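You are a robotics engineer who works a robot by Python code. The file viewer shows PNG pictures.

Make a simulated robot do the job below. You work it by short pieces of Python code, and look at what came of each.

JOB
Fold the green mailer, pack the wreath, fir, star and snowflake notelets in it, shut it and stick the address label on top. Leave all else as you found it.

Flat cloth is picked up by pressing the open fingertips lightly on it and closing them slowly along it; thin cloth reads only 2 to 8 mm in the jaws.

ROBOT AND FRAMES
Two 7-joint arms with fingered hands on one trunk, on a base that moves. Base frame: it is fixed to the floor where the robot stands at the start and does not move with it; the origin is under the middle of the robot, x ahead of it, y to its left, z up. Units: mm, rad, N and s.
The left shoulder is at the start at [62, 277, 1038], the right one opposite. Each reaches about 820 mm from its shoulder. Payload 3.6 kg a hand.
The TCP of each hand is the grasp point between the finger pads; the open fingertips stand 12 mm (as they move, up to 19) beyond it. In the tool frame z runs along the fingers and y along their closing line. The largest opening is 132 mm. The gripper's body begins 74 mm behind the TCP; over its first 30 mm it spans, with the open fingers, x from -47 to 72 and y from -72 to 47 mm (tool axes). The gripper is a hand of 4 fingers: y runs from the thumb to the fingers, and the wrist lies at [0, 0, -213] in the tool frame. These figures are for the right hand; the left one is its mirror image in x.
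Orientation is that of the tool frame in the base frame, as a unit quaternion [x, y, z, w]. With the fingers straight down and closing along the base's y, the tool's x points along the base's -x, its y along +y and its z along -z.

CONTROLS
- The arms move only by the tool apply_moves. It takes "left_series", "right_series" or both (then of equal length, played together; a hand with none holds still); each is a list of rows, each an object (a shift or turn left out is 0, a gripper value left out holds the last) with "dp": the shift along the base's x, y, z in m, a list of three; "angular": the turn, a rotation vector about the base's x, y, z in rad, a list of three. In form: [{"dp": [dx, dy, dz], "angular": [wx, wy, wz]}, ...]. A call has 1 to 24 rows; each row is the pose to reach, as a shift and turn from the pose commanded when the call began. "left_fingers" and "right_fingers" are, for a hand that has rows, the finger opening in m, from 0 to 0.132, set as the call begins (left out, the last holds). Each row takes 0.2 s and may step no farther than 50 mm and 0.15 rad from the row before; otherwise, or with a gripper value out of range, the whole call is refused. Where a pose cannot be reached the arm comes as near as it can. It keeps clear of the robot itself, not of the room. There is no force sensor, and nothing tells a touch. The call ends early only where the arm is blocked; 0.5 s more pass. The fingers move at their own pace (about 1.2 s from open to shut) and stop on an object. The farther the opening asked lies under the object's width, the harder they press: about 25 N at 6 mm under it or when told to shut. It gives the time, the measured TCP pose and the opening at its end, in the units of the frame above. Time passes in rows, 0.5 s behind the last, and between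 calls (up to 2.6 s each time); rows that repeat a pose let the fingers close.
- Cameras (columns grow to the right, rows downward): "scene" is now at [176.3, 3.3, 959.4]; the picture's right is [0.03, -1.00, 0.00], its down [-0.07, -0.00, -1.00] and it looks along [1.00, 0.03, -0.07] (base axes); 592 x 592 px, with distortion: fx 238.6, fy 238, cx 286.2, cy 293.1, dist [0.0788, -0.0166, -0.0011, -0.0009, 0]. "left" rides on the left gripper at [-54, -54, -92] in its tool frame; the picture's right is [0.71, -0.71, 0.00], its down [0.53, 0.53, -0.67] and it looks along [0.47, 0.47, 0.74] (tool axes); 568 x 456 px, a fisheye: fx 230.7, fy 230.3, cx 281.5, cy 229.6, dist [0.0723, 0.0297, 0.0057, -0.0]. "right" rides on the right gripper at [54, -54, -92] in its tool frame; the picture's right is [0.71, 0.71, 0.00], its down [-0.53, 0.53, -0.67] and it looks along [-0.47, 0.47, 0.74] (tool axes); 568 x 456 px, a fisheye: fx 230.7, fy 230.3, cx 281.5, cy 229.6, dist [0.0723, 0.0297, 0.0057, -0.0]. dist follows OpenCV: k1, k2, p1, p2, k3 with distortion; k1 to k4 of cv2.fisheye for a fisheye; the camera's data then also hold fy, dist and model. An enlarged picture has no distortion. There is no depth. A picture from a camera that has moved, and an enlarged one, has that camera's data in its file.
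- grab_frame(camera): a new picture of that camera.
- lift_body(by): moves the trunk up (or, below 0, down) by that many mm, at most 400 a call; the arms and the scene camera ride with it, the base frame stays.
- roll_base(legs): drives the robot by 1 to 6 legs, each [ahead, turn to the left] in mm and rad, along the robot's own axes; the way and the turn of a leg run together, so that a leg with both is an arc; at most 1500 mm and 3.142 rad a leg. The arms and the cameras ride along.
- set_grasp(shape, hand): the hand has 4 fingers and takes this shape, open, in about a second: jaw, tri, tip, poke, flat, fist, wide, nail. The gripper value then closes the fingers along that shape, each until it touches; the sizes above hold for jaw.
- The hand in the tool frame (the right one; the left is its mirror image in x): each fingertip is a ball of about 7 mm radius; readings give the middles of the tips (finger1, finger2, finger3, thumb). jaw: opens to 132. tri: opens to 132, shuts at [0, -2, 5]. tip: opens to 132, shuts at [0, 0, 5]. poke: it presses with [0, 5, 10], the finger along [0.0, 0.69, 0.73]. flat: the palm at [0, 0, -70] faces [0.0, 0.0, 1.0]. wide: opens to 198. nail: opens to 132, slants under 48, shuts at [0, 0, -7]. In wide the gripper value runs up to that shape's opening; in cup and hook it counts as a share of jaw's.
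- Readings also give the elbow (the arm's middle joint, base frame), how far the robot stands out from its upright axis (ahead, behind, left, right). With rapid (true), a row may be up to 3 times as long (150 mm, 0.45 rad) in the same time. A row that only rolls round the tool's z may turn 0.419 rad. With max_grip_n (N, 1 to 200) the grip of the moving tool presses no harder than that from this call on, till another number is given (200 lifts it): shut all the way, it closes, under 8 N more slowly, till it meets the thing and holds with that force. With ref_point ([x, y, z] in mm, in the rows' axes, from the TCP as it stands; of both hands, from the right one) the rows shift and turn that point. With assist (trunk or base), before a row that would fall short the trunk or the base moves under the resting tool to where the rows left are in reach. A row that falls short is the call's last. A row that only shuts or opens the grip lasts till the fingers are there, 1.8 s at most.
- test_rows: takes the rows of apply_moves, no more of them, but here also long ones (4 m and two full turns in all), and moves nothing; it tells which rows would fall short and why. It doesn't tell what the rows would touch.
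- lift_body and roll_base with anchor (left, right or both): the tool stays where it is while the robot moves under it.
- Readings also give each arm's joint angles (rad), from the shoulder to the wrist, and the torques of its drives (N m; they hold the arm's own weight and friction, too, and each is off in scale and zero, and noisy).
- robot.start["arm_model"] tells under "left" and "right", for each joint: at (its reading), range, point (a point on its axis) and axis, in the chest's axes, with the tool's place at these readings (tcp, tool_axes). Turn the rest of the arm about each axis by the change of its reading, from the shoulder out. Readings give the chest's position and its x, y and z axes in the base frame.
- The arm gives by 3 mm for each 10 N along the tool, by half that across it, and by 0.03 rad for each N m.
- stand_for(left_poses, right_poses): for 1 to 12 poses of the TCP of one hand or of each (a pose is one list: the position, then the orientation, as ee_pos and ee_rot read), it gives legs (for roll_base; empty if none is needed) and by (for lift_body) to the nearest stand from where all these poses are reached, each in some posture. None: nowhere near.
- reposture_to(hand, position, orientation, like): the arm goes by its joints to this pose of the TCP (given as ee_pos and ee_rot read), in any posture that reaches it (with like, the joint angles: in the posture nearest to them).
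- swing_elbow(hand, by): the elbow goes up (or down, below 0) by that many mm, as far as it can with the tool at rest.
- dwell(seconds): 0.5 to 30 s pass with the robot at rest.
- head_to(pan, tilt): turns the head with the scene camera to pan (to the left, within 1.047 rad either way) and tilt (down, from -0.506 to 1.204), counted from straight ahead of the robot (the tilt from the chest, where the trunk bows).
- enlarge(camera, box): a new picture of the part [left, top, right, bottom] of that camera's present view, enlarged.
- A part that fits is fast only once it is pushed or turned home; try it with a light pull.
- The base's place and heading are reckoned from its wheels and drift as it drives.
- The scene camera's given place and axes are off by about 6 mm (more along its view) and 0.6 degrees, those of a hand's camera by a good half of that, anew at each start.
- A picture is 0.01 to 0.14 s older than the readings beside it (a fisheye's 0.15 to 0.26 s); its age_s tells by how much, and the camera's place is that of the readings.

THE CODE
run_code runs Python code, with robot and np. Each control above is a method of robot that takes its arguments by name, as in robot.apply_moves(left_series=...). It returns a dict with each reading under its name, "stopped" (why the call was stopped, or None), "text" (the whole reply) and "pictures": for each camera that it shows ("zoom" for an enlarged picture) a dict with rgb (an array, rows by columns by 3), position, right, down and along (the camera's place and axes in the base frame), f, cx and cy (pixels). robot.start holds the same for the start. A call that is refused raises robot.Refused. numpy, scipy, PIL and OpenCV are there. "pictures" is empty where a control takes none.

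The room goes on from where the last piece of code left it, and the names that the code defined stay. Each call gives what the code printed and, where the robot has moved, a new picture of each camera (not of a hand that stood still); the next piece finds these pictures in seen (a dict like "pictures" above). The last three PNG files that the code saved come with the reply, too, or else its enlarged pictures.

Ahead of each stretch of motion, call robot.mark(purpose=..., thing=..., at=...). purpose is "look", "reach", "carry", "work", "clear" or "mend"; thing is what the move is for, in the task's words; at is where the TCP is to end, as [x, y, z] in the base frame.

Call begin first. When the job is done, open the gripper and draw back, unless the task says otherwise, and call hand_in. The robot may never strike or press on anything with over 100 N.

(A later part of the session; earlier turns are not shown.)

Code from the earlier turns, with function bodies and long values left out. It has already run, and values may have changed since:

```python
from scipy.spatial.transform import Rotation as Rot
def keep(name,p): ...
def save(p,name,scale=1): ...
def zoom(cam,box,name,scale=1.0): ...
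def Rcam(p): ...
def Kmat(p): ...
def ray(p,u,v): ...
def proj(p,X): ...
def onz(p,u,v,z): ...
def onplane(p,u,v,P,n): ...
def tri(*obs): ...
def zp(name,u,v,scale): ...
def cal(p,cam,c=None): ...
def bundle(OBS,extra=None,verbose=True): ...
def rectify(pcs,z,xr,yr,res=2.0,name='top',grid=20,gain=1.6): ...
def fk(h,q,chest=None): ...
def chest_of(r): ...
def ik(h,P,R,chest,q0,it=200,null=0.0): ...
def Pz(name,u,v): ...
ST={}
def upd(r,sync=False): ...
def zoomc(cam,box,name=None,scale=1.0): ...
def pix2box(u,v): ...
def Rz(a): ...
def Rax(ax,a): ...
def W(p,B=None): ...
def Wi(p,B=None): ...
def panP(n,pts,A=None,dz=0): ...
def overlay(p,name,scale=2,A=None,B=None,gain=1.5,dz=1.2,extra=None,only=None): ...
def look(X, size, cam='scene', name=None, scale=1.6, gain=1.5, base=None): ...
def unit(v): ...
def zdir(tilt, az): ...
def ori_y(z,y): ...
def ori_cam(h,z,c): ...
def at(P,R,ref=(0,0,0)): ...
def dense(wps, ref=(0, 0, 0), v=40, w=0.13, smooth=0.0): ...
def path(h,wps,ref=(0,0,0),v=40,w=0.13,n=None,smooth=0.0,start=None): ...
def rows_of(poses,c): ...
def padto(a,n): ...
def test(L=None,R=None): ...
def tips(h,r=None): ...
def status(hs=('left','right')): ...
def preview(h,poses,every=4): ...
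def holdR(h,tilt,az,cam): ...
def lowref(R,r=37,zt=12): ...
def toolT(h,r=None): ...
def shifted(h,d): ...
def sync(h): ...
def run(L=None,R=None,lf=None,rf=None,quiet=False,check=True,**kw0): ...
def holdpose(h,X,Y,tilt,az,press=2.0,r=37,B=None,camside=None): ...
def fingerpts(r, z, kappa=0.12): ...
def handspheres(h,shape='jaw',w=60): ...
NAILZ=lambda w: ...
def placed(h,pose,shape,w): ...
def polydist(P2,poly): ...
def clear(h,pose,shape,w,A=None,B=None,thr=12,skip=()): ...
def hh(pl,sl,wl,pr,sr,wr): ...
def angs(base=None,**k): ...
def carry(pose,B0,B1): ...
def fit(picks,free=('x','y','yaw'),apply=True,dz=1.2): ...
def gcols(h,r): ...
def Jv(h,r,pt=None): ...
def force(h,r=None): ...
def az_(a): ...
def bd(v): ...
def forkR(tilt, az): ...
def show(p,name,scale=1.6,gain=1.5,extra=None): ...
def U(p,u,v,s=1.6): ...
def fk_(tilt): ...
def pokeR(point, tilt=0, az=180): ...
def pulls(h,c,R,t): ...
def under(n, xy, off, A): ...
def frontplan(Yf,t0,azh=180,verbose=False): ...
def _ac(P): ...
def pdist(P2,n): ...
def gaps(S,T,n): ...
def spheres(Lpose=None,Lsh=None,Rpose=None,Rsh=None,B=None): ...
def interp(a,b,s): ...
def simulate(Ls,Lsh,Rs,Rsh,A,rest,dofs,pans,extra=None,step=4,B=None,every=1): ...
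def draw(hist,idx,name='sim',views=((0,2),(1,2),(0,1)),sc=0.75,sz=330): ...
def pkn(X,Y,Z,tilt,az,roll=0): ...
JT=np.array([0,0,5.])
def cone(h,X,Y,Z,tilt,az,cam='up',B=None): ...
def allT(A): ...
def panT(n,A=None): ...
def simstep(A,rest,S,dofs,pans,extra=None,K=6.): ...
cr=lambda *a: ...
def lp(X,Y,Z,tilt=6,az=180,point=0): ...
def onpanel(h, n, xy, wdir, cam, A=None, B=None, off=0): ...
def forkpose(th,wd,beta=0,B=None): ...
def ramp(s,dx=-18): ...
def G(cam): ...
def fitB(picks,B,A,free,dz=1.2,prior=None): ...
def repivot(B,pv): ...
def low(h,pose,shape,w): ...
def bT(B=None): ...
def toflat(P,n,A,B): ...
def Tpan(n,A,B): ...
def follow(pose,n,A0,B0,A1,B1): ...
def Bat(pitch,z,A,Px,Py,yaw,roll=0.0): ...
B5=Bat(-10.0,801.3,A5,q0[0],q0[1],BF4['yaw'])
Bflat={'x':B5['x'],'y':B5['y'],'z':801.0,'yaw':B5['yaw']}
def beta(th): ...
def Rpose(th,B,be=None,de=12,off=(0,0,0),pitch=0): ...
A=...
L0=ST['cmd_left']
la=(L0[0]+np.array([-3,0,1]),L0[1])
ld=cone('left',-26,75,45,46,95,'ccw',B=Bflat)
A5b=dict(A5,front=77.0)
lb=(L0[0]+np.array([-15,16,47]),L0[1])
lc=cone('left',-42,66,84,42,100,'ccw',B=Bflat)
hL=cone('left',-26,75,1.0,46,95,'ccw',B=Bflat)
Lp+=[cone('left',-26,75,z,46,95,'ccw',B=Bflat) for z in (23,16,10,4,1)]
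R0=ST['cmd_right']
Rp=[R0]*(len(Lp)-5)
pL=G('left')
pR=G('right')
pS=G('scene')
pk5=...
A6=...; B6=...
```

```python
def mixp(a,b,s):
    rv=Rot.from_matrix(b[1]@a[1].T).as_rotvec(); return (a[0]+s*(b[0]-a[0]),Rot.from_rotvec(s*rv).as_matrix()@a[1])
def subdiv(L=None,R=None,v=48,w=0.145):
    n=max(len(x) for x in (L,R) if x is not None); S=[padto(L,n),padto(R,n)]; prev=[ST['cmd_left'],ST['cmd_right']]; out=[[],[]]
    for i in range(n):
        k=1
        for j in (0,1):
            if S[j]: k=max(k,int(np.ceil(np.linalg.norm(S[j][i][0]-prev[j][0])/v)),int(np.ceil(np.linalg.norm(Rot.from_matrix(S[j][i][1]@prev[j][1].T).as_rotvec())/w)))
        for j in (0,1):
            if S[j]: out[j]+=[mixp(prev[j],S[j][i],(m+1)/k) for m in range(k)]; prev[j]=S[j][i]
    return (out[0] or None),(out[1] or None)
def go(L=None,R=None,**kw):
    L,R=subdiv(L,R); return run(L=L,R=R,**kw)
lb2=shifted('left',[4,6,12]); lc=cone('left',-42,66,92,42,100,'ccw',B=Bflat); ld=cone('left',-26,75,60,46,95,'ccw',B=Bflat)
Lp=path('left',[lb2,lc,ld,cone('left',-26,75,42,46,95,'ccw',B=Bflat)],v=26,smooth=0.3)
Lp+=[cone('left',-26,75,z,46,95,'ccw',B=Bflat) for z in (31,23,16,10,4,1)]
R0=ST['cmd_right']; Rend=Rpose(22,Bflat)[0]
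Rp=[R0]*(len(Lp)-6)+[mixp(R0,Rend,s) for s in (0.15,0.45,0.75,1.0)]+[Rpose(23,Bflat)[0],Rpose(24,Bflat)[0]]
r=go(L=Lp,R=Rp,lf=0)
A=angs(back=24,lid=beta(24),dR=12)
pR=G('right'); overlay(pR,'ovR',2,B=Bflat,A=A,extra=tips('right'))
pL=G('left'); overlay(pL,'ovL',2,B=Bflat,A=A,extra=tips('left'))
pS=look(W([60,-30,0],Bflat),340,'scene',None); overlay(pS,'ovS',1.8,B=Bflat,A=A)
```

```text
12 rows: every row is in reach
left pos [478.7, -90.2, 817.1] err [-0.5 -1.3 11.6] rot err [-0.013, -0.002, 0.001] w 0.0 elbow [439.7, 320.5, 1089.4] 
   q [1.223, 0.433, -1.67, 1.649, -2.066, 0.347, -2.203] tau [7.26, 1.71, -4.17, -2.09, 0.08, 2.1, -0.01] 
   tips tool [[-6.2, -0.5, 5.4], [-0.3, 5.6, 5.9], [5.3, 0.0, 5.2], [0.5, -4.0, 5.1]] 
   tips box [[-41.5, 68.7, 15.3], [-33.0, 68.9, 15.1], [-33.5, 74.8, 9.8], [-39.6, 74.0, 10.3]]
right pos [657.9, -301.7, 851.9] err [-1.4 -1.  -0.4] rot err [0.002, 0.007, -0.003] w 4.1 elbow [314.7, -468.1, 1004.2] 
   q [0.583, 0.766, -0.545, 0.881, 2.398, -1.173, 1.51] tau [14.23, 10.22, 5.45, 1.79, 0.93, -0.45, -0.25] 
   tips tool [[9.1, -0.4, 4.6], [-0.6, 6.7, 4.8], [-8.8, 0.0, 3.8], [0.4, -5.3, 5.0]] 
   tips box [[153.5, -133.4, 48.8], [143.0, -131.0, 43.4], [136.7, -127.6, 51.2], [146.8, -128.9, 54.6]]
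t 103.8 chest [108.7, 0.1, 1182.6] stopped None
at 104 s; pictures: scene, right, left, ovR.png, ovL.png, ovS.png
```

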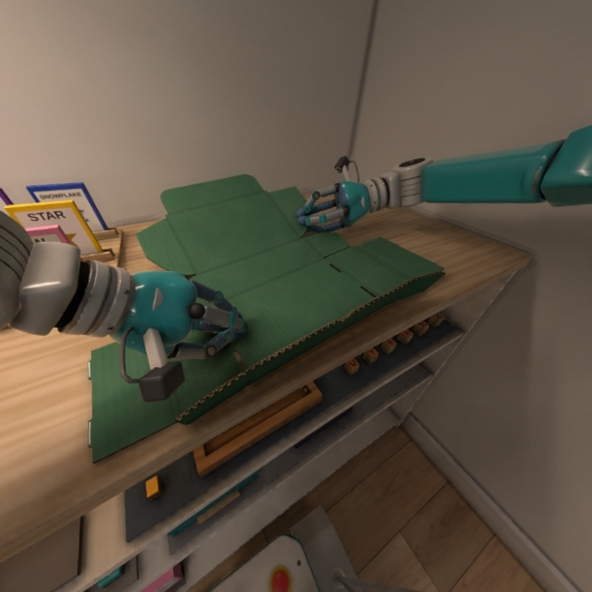

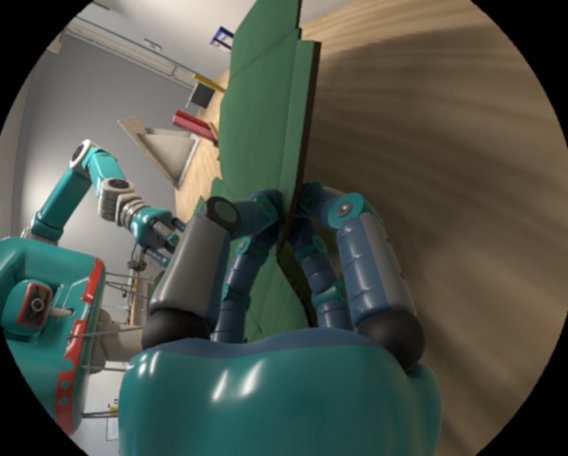

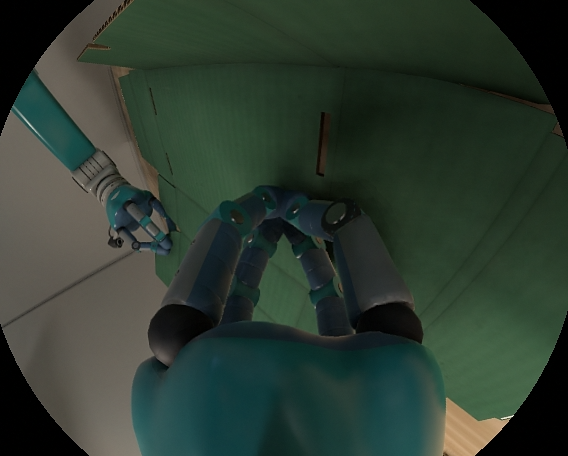

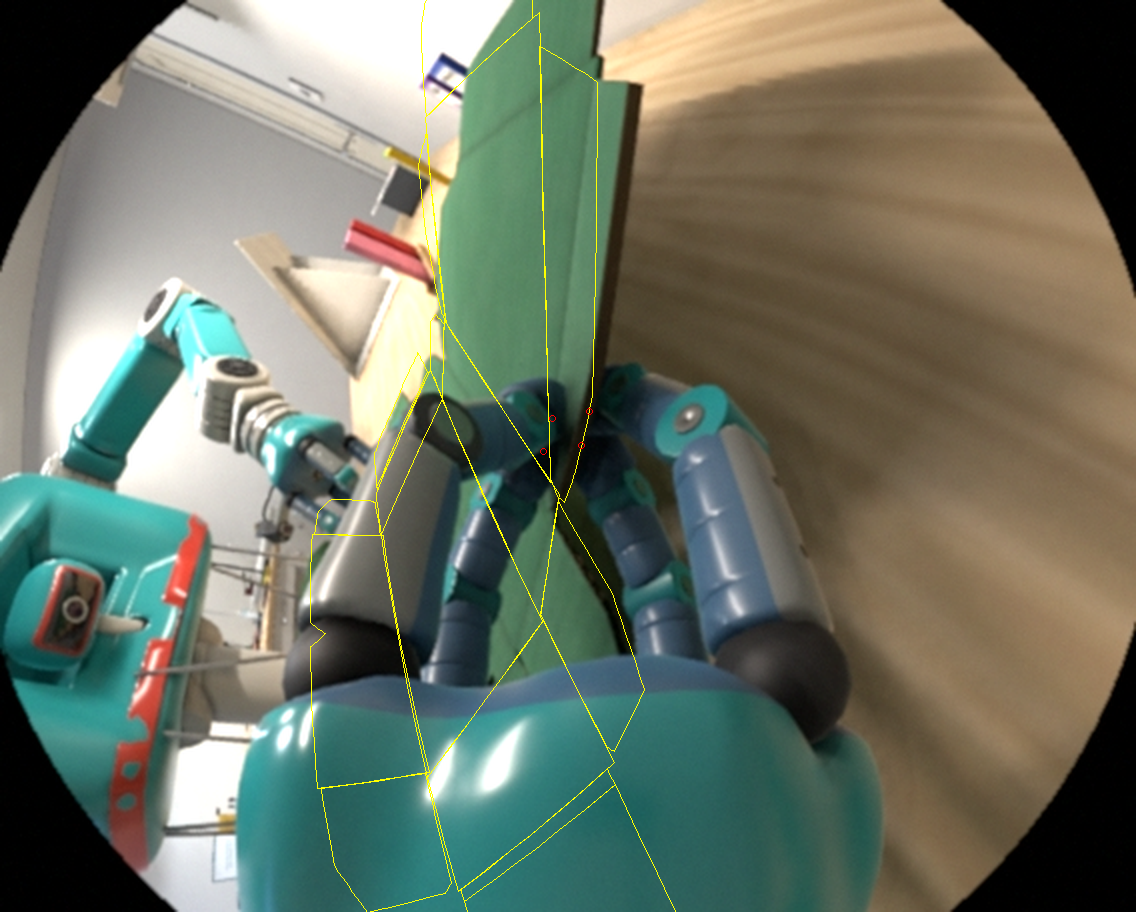

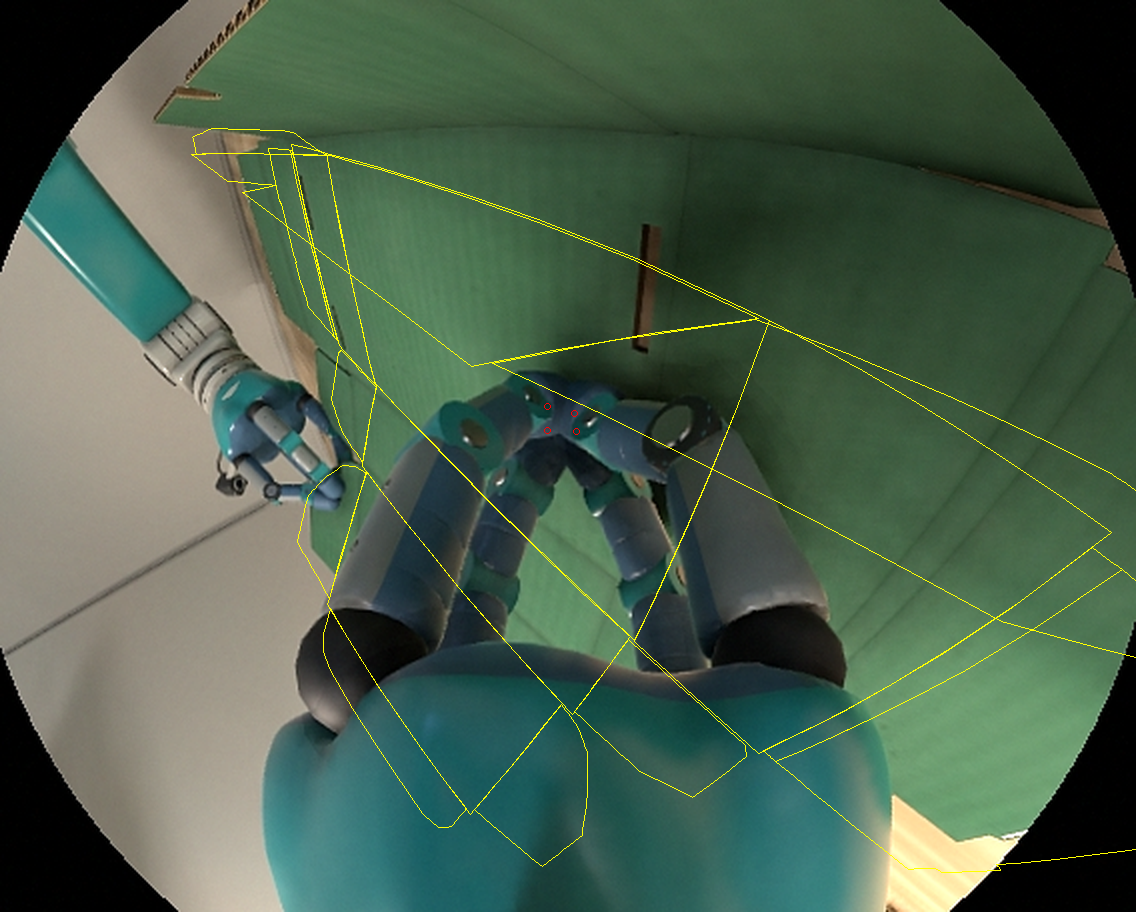

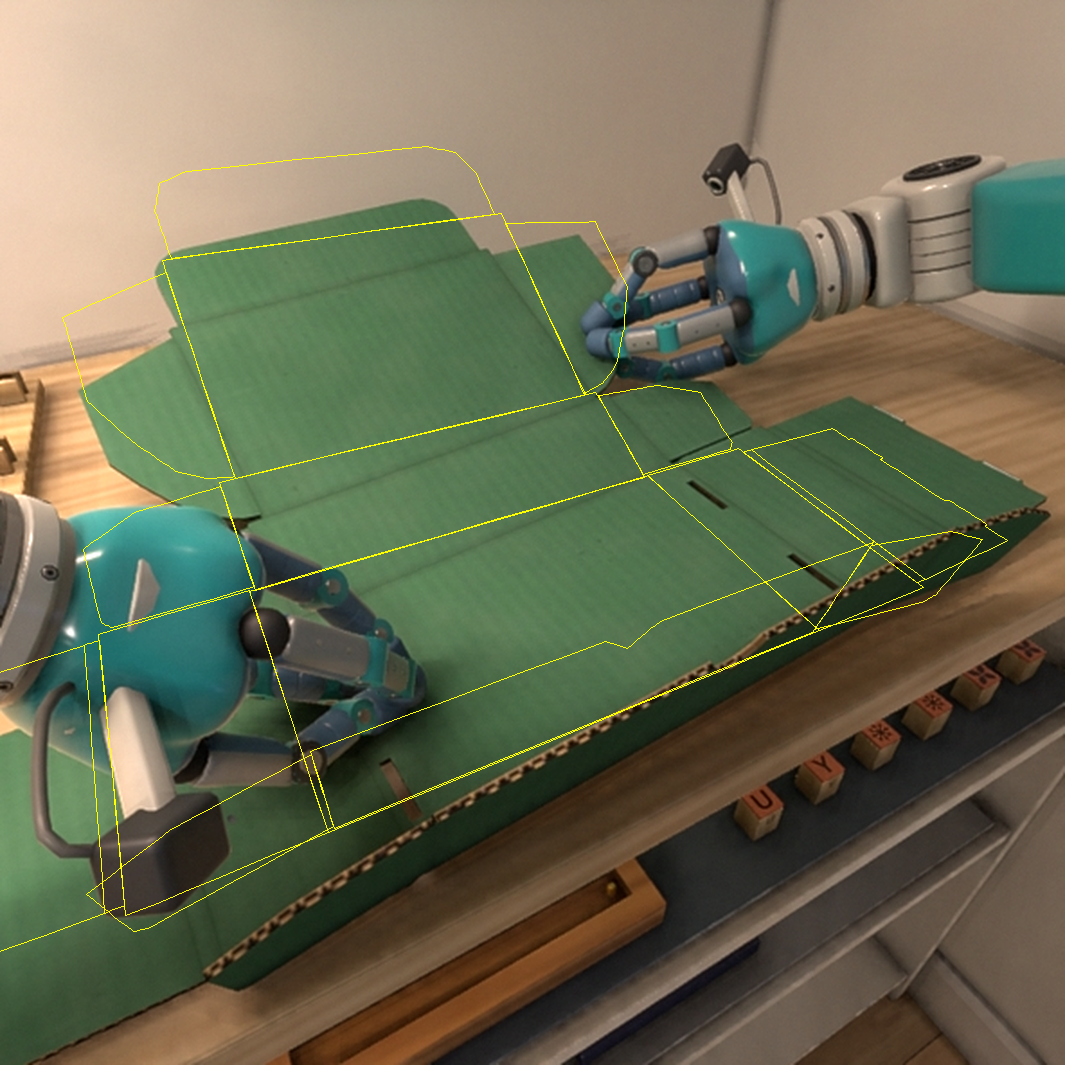

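```python
pk6=[(pS,850,398,1.8,'inR',(65,-247.7)),(pS,1046,498,1.8,'inR',(-65,-247.7)),(pS,580,236,1.8,'dR',(248,-158)),(pS,80,391,1.8,'dL',(249.5,158)),(pS,110,466,1.8,'dL',(198,158)),
     (pS,170,330,1.8,'lid',(276,102.8)),(pS,490,250,1.8,'lid',(276,-102.8)),(pS,672,460,1.8,'base',(72,-111)),(pS,205,972,1.8,'efL',(-118.4,177),0),(pS,1049,513,1.8,'efR',(-118.4,-177),0),
     (pS,691,482,1.8,'base',(52,-107)),(pS,724,508,1.8,'base',(23,-107)),(pS,385,760,1.8,'base',(-23,107)),
     (pL,651,224,2,'base',(-52,107)),(pL,642,352,2,'base',(-23,107)),(pL,690,135,2,'base',(-72,113)),(pL,955,840,2,'inL',(65,247.7)),(pL,155,121,2,'efR',(-118.4,-177),0),
     (pR,630,83,2,'dR',(248,-158)),(pR,598,80,2,'dR',(268,-102.8))]
B7,A7=fitB(pk6,dict(B5,pitch=-1.0,roll=-3.0,z=805,yaw=0.1),dict(A5b,dR=10,back=10,lid=3),('x','y','z','yaw','pitch','roll','back','lid','dR','front','outL','outR','efL','efR'),prior={'back':0.05,'lid':0.05,'dR':0.05,'front':0.05,'outL':0.1,'outR':0.3,'efL':0.3,'efR':0.3})
print(toflat(tips('right'),'dR',A7,B7).mean(0)); print(W([[-72,113,0],[72,113,0],[-72,-113,0],[72,-113,0]],B7)); print(Wi(tips('left'),B7)); print(clear('left',toolT('left'),'jaw',0,A=A7,B=B7))
overlay(pS,'ovS',1.8,B=B7,A=A7); overlay(pL,'ovL',2,B=B7,A=A7)
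```

```text
{'x': 485.2, 'y': -185.7, 'z': 808.8, 'yaw': 0.0612, 'pitch': 1.2, 'roll': -3.8, 'back': 18.5, 'lid': 3.2, 'dR': 16.7, 'front': 84.8, 'outL': 5.3, 'outR': -1.8, 'efL': -13.7, 'efR': -18.2} res mm [1.4 1.  0.8 1.4 1.  1.1 2.1 1.1 0.5 4.6 1.2 1.9 1.3 1.7 0.4 0.3 0.1 6.1 1.6 1.9]
[ 173.7 -125.4   -2.2]
[[ 406.3  -77.6  801.3]
 [ 550.   -68.8  798.4]
 [ 420.4 -302.7  816.2]
 [ 564.1 -293.9  813.3]]
[[-5.5 88.3 14.7]
 [ 3.  87.9 14.7]
 [ 3.1 94.1  9.8]
 [-3.2 93.8 10.1]]
{'base:f1': 7.2, 'base:f2': 7.4, 'base:f3': 0.6, 'base:th': 0.4, 'outL:f3': 5.2, 'outL:th': 4.6}
at 104 s; pictures: ovS.png, ovL.png
```

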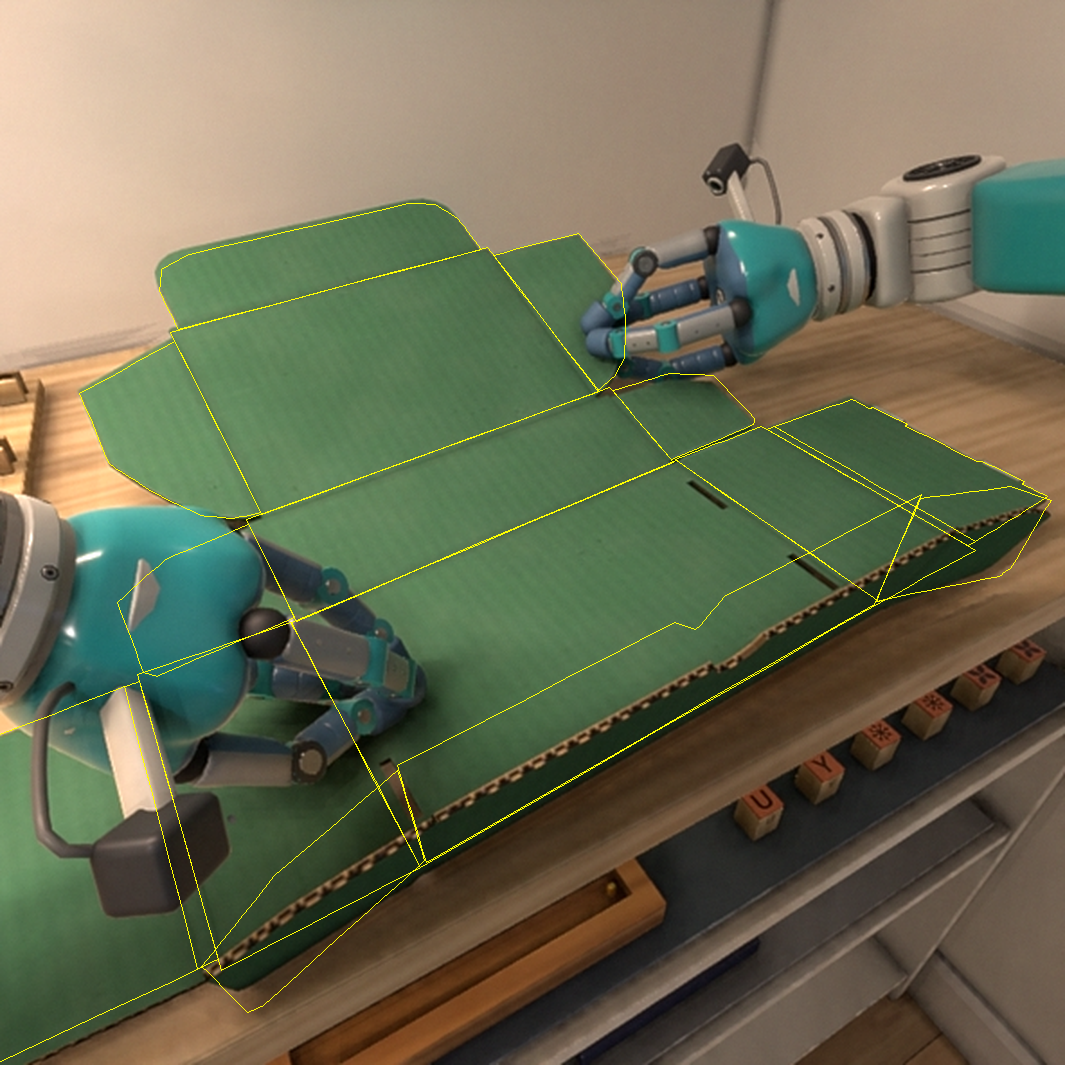

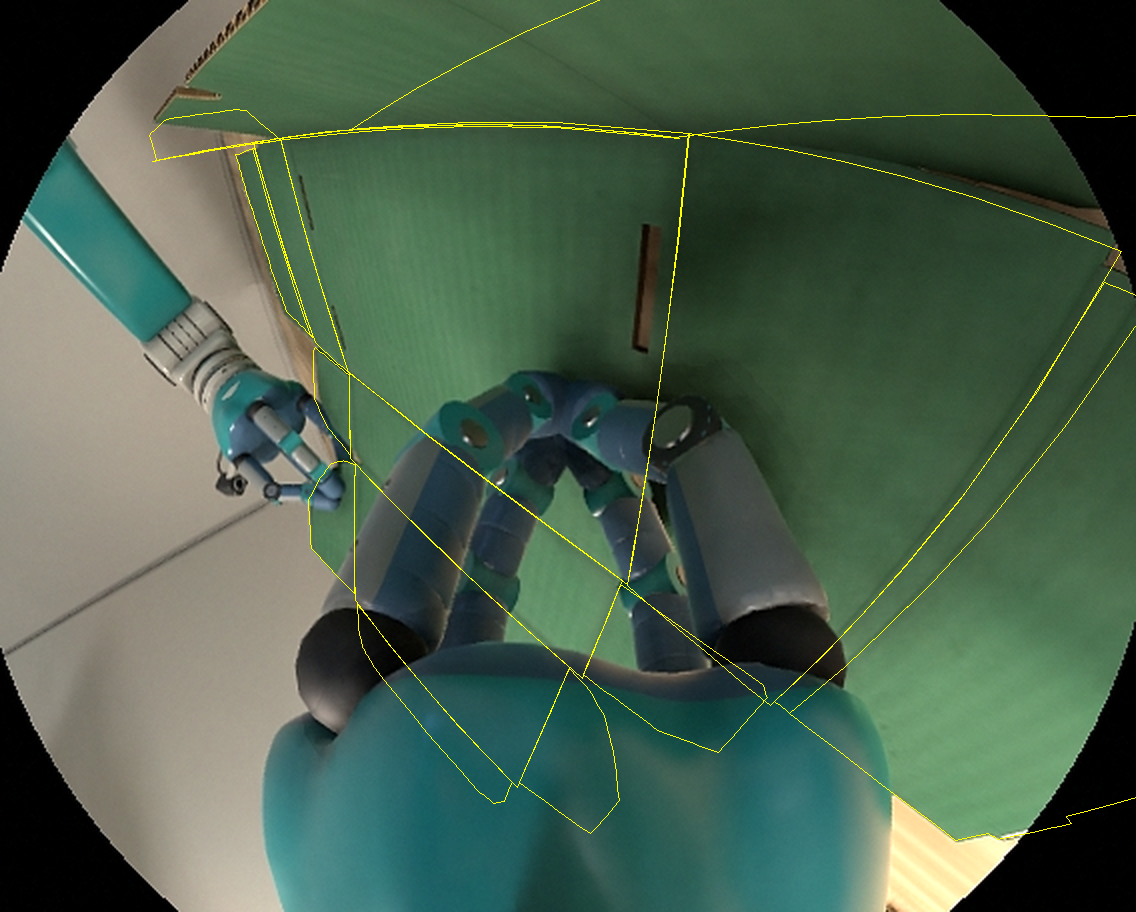

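```python
pk7=[q for q in pk6 if not q[4].startswith('ef')]+[(pS,722,668,1.8,'front',(-125,0),0),(pS,205,972,1.8,'efL',(-118.4,177),0),(pS,1049,513,1.8,'efR',(-118.4,-177),0),(pS,243,989,1.8,'efL',(-76,176),0),(pL,155,121,2,'efR',(-118.4,-177),0)]
B7,A7=fitB(pk7,dict(B7,pitch=0.0),dict(A7,front=65),('x','y','z','yaw','pitch','roll','back','lid','dR','front','outL','outR','efL','efR'),prior={'pitch':0.5,'back':0.05,'lid':0.05,'dR':0.05,'outL':0.1,'outR':0.3,'efL':0.1,'efR':0.1})
C=W([[-72,113,0],[72,113,0],[-72,-113,0],[72,-113,0]],B7); print(C)
yw=np.arctan2(*(C[1]-C[0])[[1,0]]); m=(C[0]+C[1])/2
Bflat={'x':m[0]+113*np.sin(yw),'y':m[1]-113*np.cos(yw),'z':801.0,'yaw':yw}; print(Bflat)
print(toflat(tips('right'),'dR',A7,B7).mean(0), Wi(tips('right').mean(0),Bflat))
for th in (24,28,32): print(th,Wi(Rpose(th,Bflat,de=15)[0][0]+Rpose(th,Bflat)[0][1]@JT,Bflat))
overlay(pS,'ovS',1.8,B=B7,A=A7)
```

```text
{'x': 485.0, 'y': -185.7, 'z': 809.5, 'yaw': 0.0595, 'pitch': 1.5, 'roll': -4.1, 'back': 20.2, 'lid': 1.2, 'dR': 15.6, 'front': 69.8, 'outL': 5.8, 'outR': -2.4, 'efL': -3.8, 'efR': -7.3} res mm [1.9 1.5 1.  1.9 0.9 1.6 2.4 1.1 1.5 2.4 1.3 1.8 0.4 0.3 0.  1.5 2.1 2.4 1.9 4.3 1.  7.8]
[[ 406.3  -77.5  801.5]
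 [ 549.9  -68.9  797.8]
 [ 420.1 -302.5  817.5]
 [ 563.8 -293.9  813.8]]
{'x': np.float64(484.82113780254156), 'y': np.float64(-185.98995752007562), 'z': 801.0, 'yaw': np.float64(0.05952019196128067)}
[ 173.8 -125.    -3.4] [ 167.6 -121.8   49.5]
24 [ 159.  -124.7   51. ]
28 [ 154.5 -124.7   57.6]
32 [ 149.6 -124.7   63.8]
at 104 s; pictures: ovS.png
```

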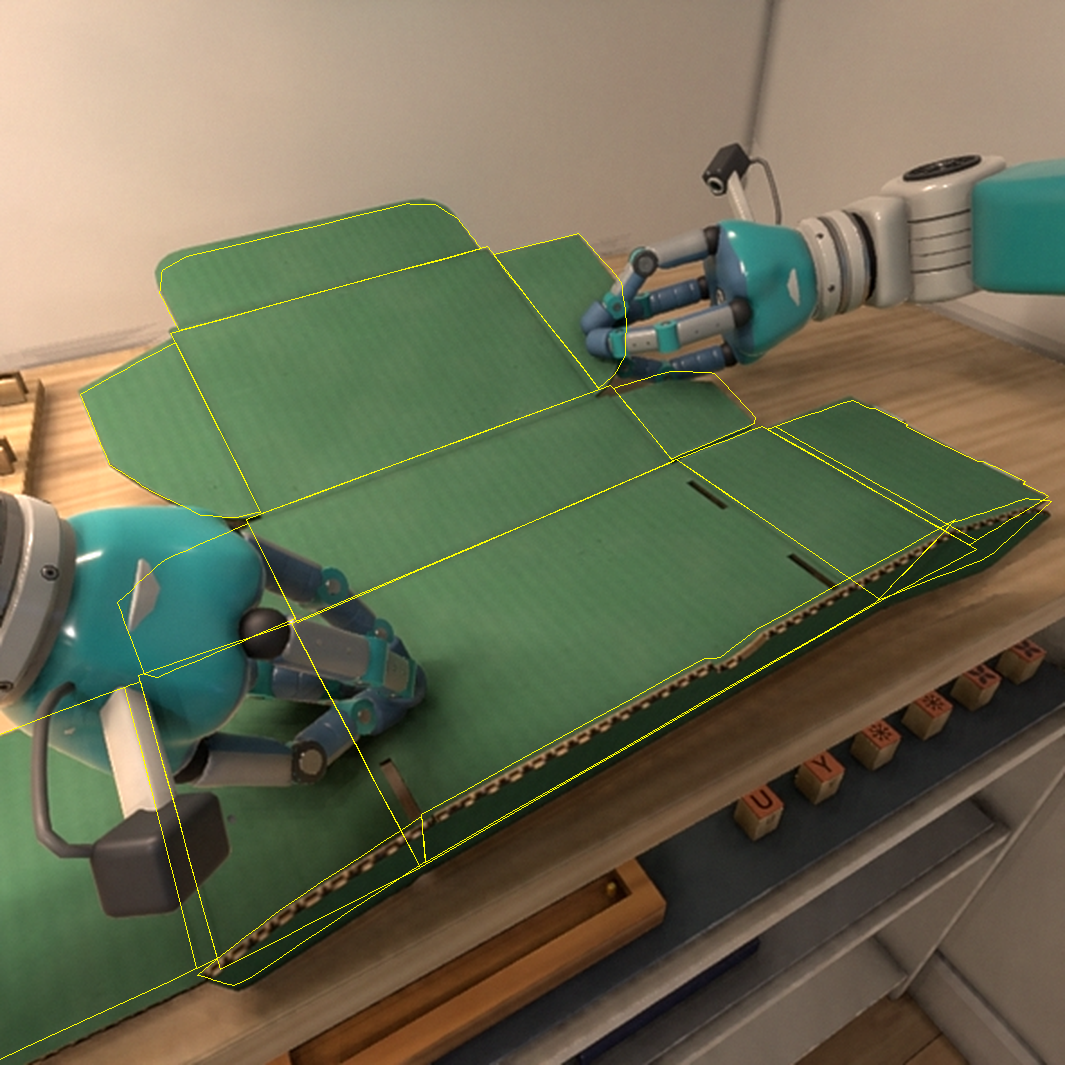

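```python
FX=(173.7,-125.2)
Rp=[Rpose(th,Bflat,de=14)[0] for th in (25,31,38,45,52,60)]
robot.mark(purpose='work',thing='back wall of the green mailer',at=[float(x) for x in Rpose(140,Bflat)[0][0].round()])
Lp=[shifted('left',[0,0,-1.5])]
r=go(L=Lp,R=Rp)
A=angs(back=60,lid=beta(60),dR=14,front=69)
pR=G('right'); overlay(pR,'ovR',2,B=Bflat,A=A,extra=tips('right'))
pL=G('left'); overlay(pL,'ovL',2,B=Bflat,A=A,extra=tips('left'))
pS=look(W([60,-30,40],Bflat),360,'scene',None); overlay(pS,'ovS',1.8,B=Bflat,A=A)
```

```text
10 rows: every row is in reach
left pos [479.4, -91.7, 816.7] err [ 0.2 -2.8 12.7] rot err [-0.014, -0.003, -0.001] w 0.0 elbow [441.5, 324.6, 1089.5] 
   q [1.222, 0.429, -1.672, 1.646, -2.068, 0.344, -2.204] tau [6.57, 2.5, -4.14, -2.38, -0.05, 2.5, 0.09] 
   tips tool [[-6.2, -0.5, 5.4], [-0.3, 5.6, 5.9], [5.3, 0.0, 5.2], [0.5, -4.0, 5.1]] 
   tips box [[-40.8, 67.2, 14.9], [-32.3, 67.4, 14.7], [-32.8, 73.3, 9.4], [-38.9, 72.5, 9.9]]
right pos [594.5, -311.0, 897.7] err [-1.2 -2.3  1.8] rot err [0.008, 0.001, -0.007] w 4.1 elbow [264.9, -516.5, 1018.6] 
   q [0.419, 0.929, -0.415, 1.267, 2.293, -1.21, 0.915] tau [11.0, 9.05, 3.62, 1.6, 0.04, -0.67, -0.31] 
   tips tool [[9.1, -0.4, 4.6], [-0.1, 7.3, 5.0], [-8.8, 0.0, 3.8], [-0.1, -6.0, 3.7]] 
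   tips box [[88.5, -139.6, 100.7], [85.0, -142.2, 89.5], [73.7, -140.7, 90.5], [77.8, -138.5, 100.1]]
t 106.3 chest [108.5, -0.4, 1182.5] stopped None
at 106 s; pictures: scene, right, ovR.png, ovL.png, ovS.png
```

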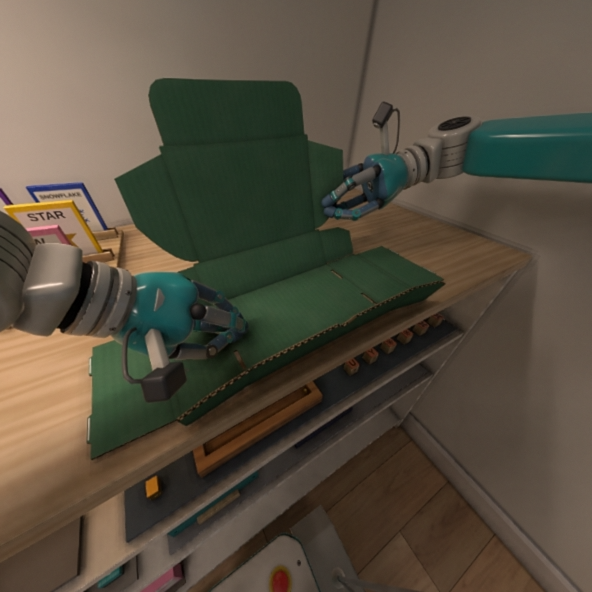

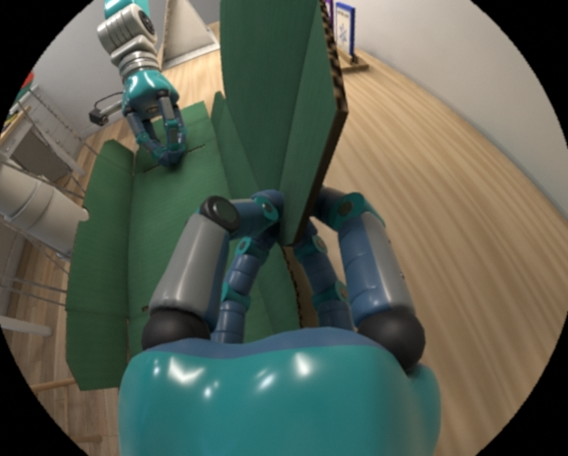

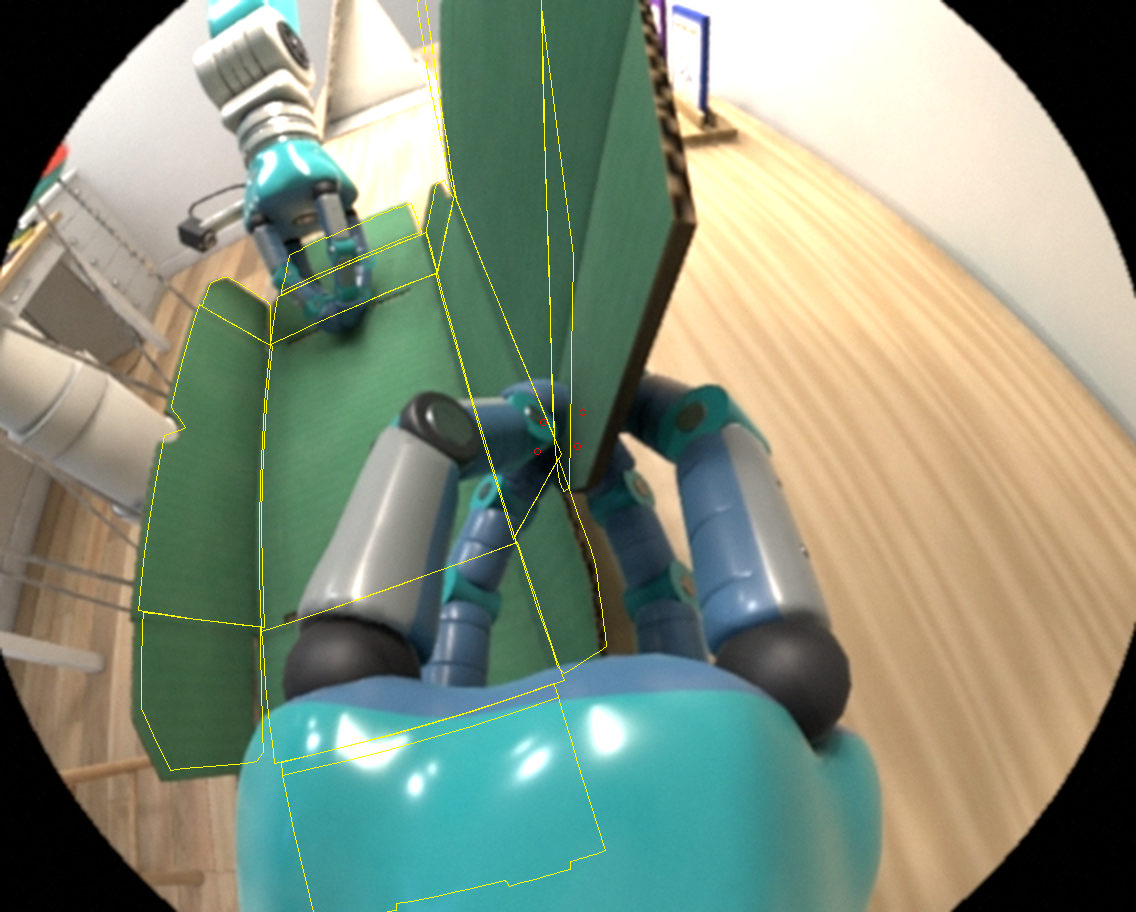

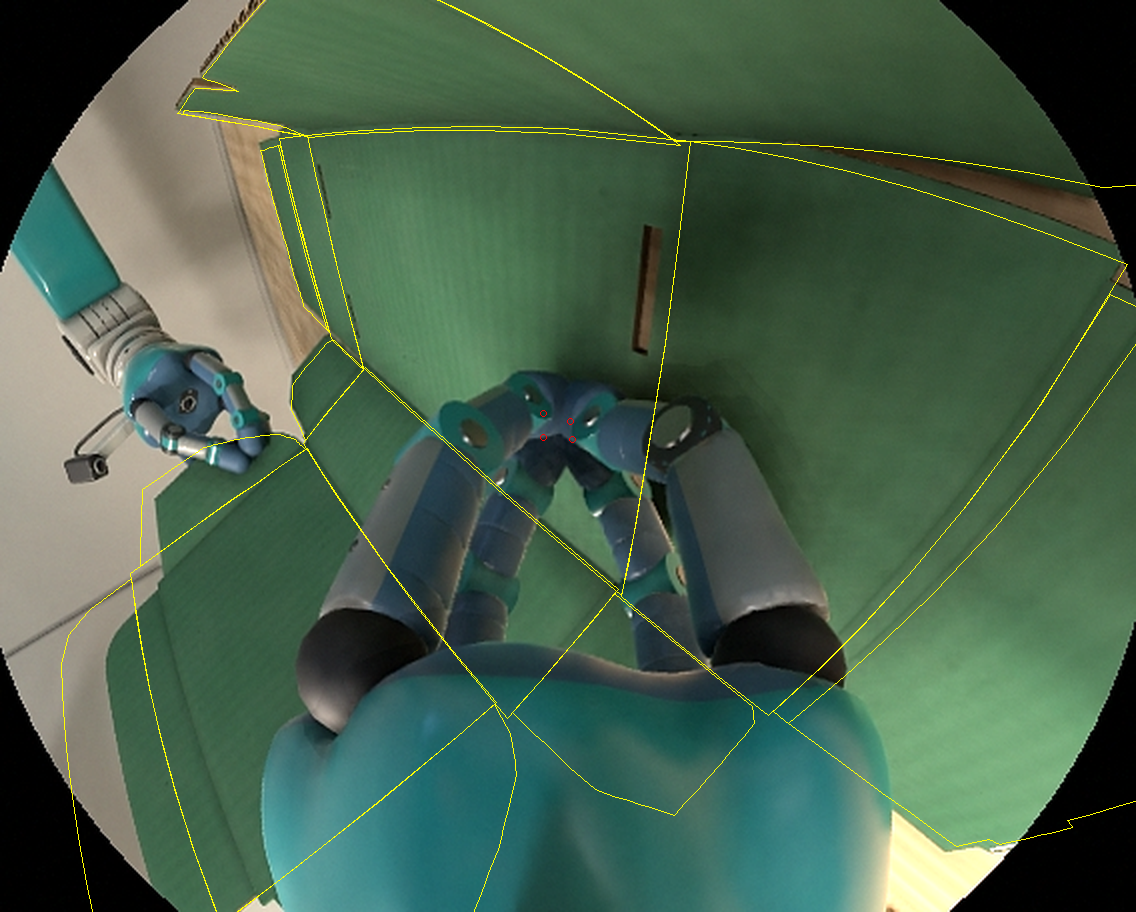

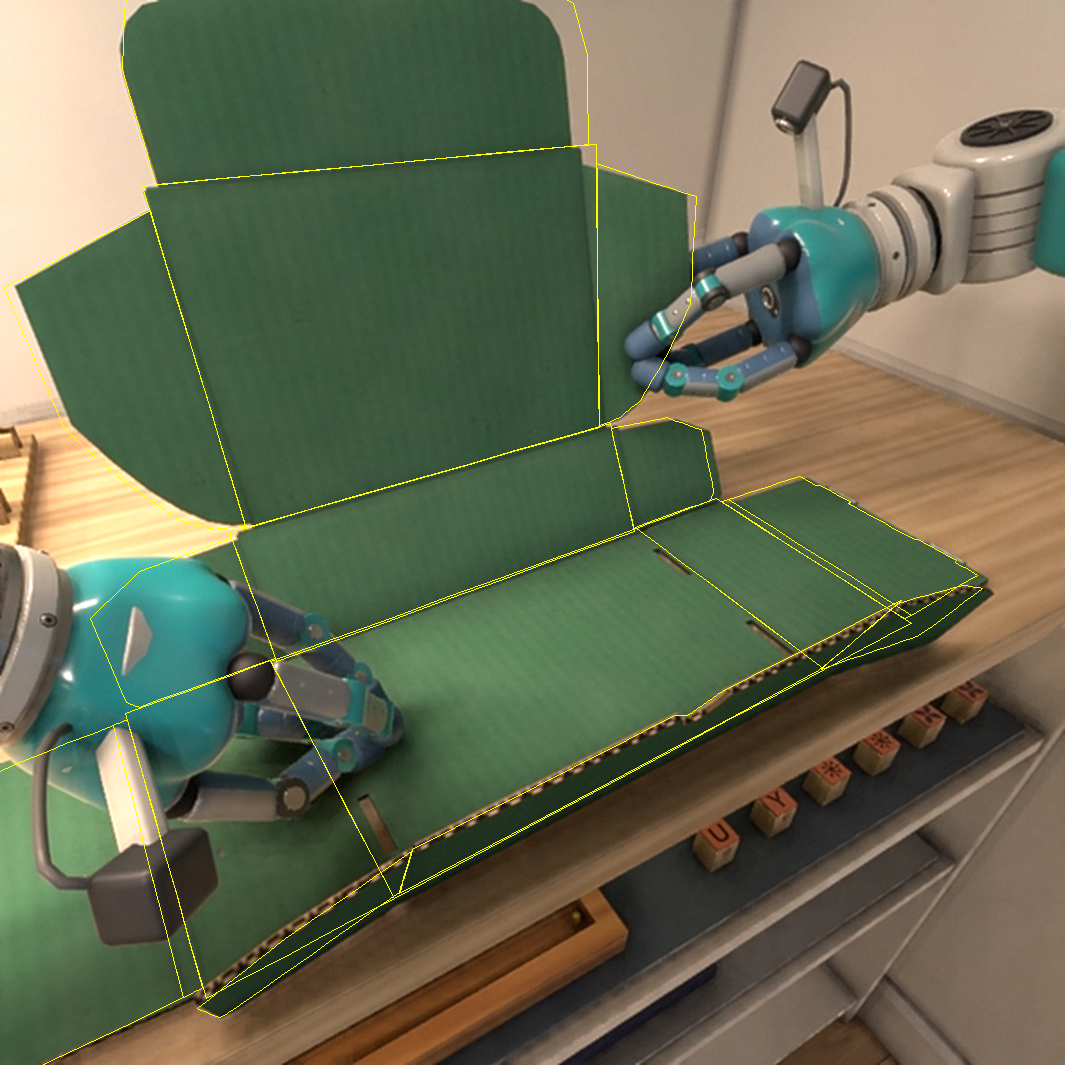

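```python
pk8=[(pS,801,478,1.8,'inR',(65,-247.7)),(pS,988,580,1.8,'inR',(-65,-247.7)),(pS,686,195,1.8,'dR',(248,-158)),(pS,15,285,1.8,'dL',(249.5,158)),(pS,70,423,1.8,'dL',(198,158)),
     (pS,145,188,1.8,'lid',(276,102.8)),(pS,580,147,1.8,'lid',(276,-102.8)),(pS,633,530,1.8,'base',(72,-111)),(pS,245,525,1.8,'back',(137.4,102.8)),(pS,600,426,1.8,'back',(137.4,-102.8)),
     (pS,656,549,1.8,'base',(52,-107)),(pS,690,574,1.8,'base',(23,-107)),(pS,363,796,1.8,'base',(-23,107)),
     (pL,652,226,2,'base',(-52,107)),(pL,642,353,2,'base',(-23,107)),(pL,692,135,2,'base',(-72,113)),(pL,947,851,2,'inL',(65,247.7)),
     (pR,675,222,2,'dR',(248,-158))]
B8,A8=fitB(pk8,dict(Bflat),dict(A),('x','y','yaw','back','lid','dR','dL'),prior={'dL':0.2})
fl=toflat(tips('right'),'dR',A8,B8); print(fl,fl.mean(0))
overlay(pR,'ovR',2,B=B8,A=A8,extra=tips('right'))
z3=look(tips('right').mean(0),70,'scene',None); overlay(z3,'z3',1.6,B=B8,A=A8,only=['dR'],extra=tips('right'))
```

```text
{'x': 483.4, 'y': -187.0, 'yaw': 0.0542, 'back': 60.4, 'lid': 13.2, 'dR': 16.1, 'dL': -4.3} res mm [1.9 2.8 1.6 1.3 0.9 1.3 0.7 3.1 2.4 2.5 1.2 1.6 1.1 1.9 1.5 0.6 2.8 3.3]
[[ 181.8 -126.1   -2.3]
 [ 170.1 -128.5   -2.7]
 [ 167.9 -129.4    8.5]
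 [ 178.2 -127.1    7.8]] [ 174.5 -127.8    2.8]
at 106 s; pictures: ovR.png, z3.png
```

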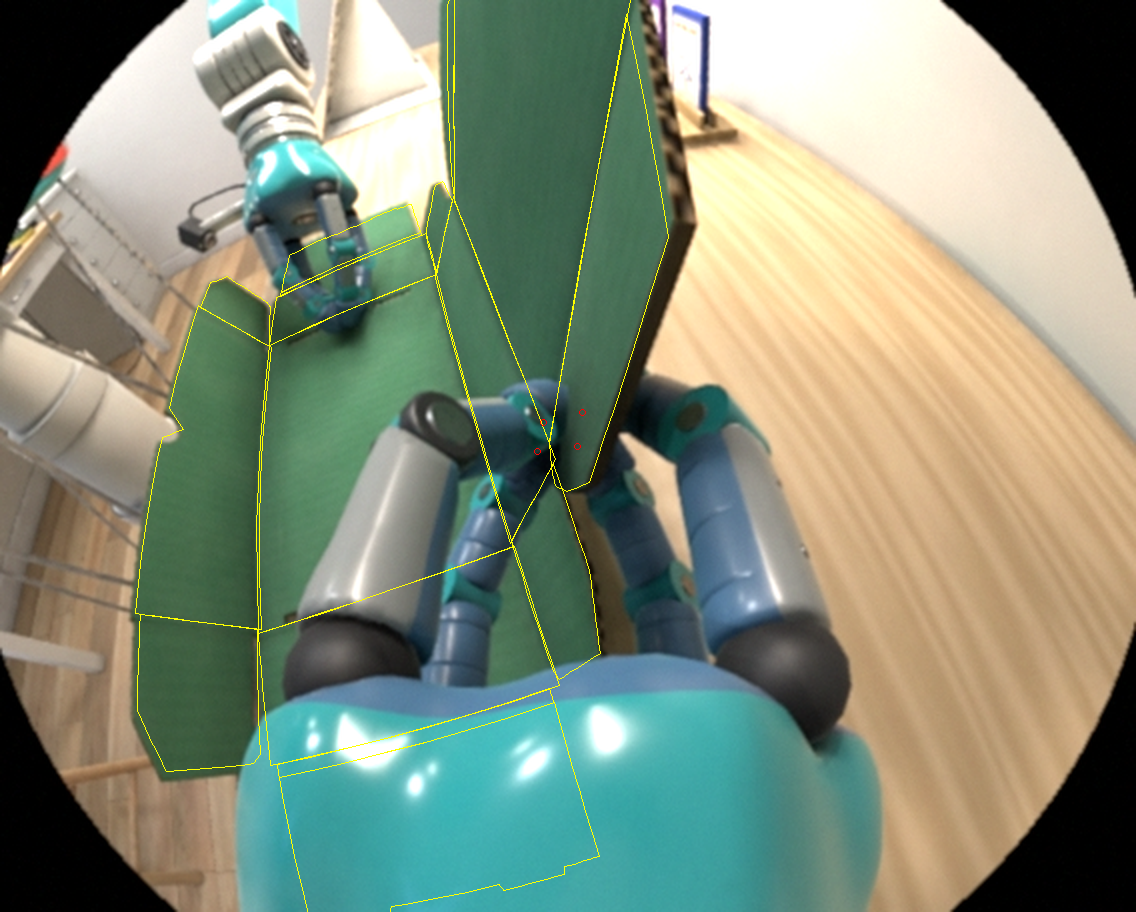

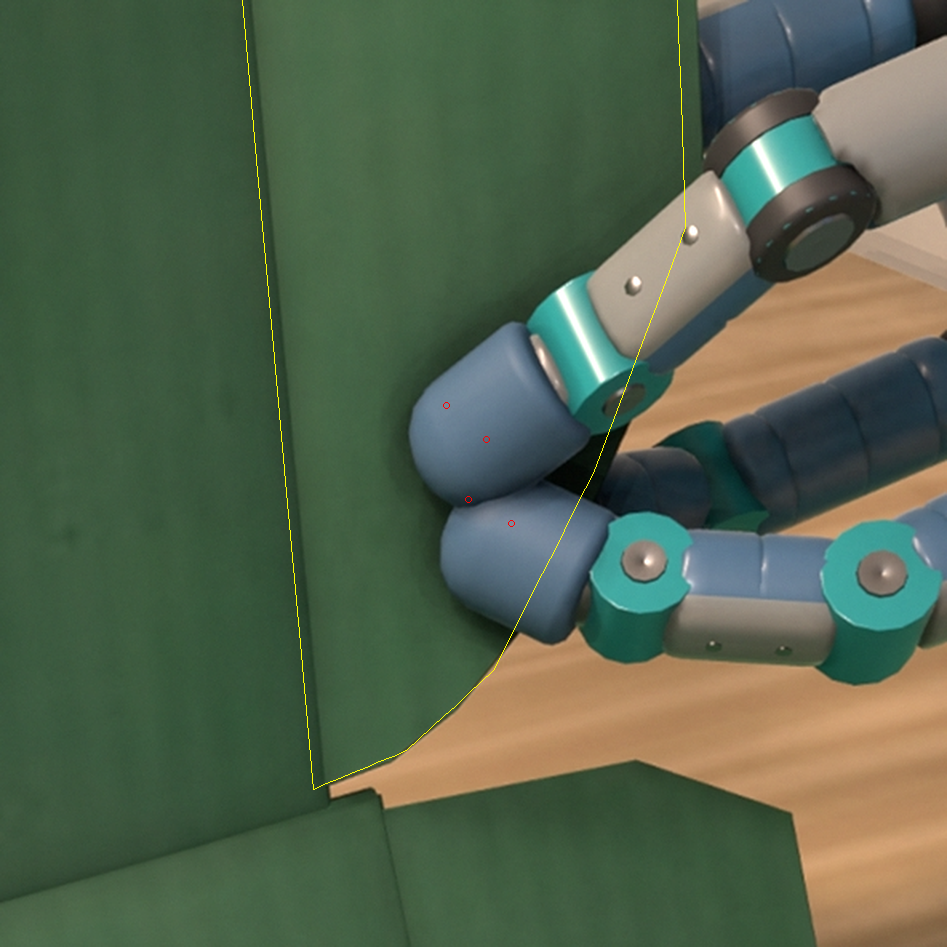

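```python
Bflat={'x':484.0,'y':-186.5,'z':801.0,'yaw':0.056}; FX=(173.0,-126.0)
Lnow=toolT('left')
for th,be in ((100,18),(103,22),(108,22),(108,28)): print(th,be,clear('left',Lnow,'jaw',0,A=angs(back=th,lid=be,dR=15,front=69),B=Bflat,skip=('base','outL')))
Rp=[Rpose(th,Bflat,be=be,de=16)[0] for th,be in ((67,22),(74,22),(81,23),(88,24),(95,25),(102,26))]
r=go(R=Rp)
A=angs(back=103,lid=22,dR=14,front=69)
pR=G('right'); overlay(pR,'ovR',2,B=Bflat,A=A,extra=tips('right'))
pL=G('left'); overlay(pL,'ovL',2,B=Bflat,A=A,extra=tips('left'))
pS=look(W([20,-30,70],Bflat),420,'scene',None); overlay(pS,'ovS',1.8,B=Bflat,A=A)
```

```text
100 18 {'dL:body': 4.8}
103 22 {'dL:f2': 6.9, 'dL:body': -4.2}
108 22 {'lid:f2': 9.7, 'dL:f2': -1.1, 'dL:body': -13.0}
108 28 {'lid:f2': 7.8, 'dL:f2': -4.3, 'dL:body': -18.2}
9 rows: every row is in reach
right pos [518.7, -315.4, 895.3] err [-2.6 -1.2  4.6] rot err [0.011, -0.001, 0.002] w 4.8 elbow [183.8, -530.8, 999.7] 
   q [0.106, 0.948, -0.188, 1.58, 2.197, -1.176, 0.145] tau [5.29, 9.8, 2.85, -0.41, -1.78, 0.47, -0.19] 
   tips tool [[10.9, 0.4, 5.1], [0.9, 6.5, 5.7], [-8.0, -0.3, 3.6], [-0.1, -6.0, 3.7]] 
   tips box [[7.6, -141.4, 103.0], [12.1, -145.3, 92.9], [3.8, -148.0, 85.6], [-0.5, -144.2, 93.5]]
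t 108.6 chest [108.1, 0.7, 1180.5] stopped None
at 109 s; pictures: scene, right, ovR.png, ovL.png, ovS.png
```

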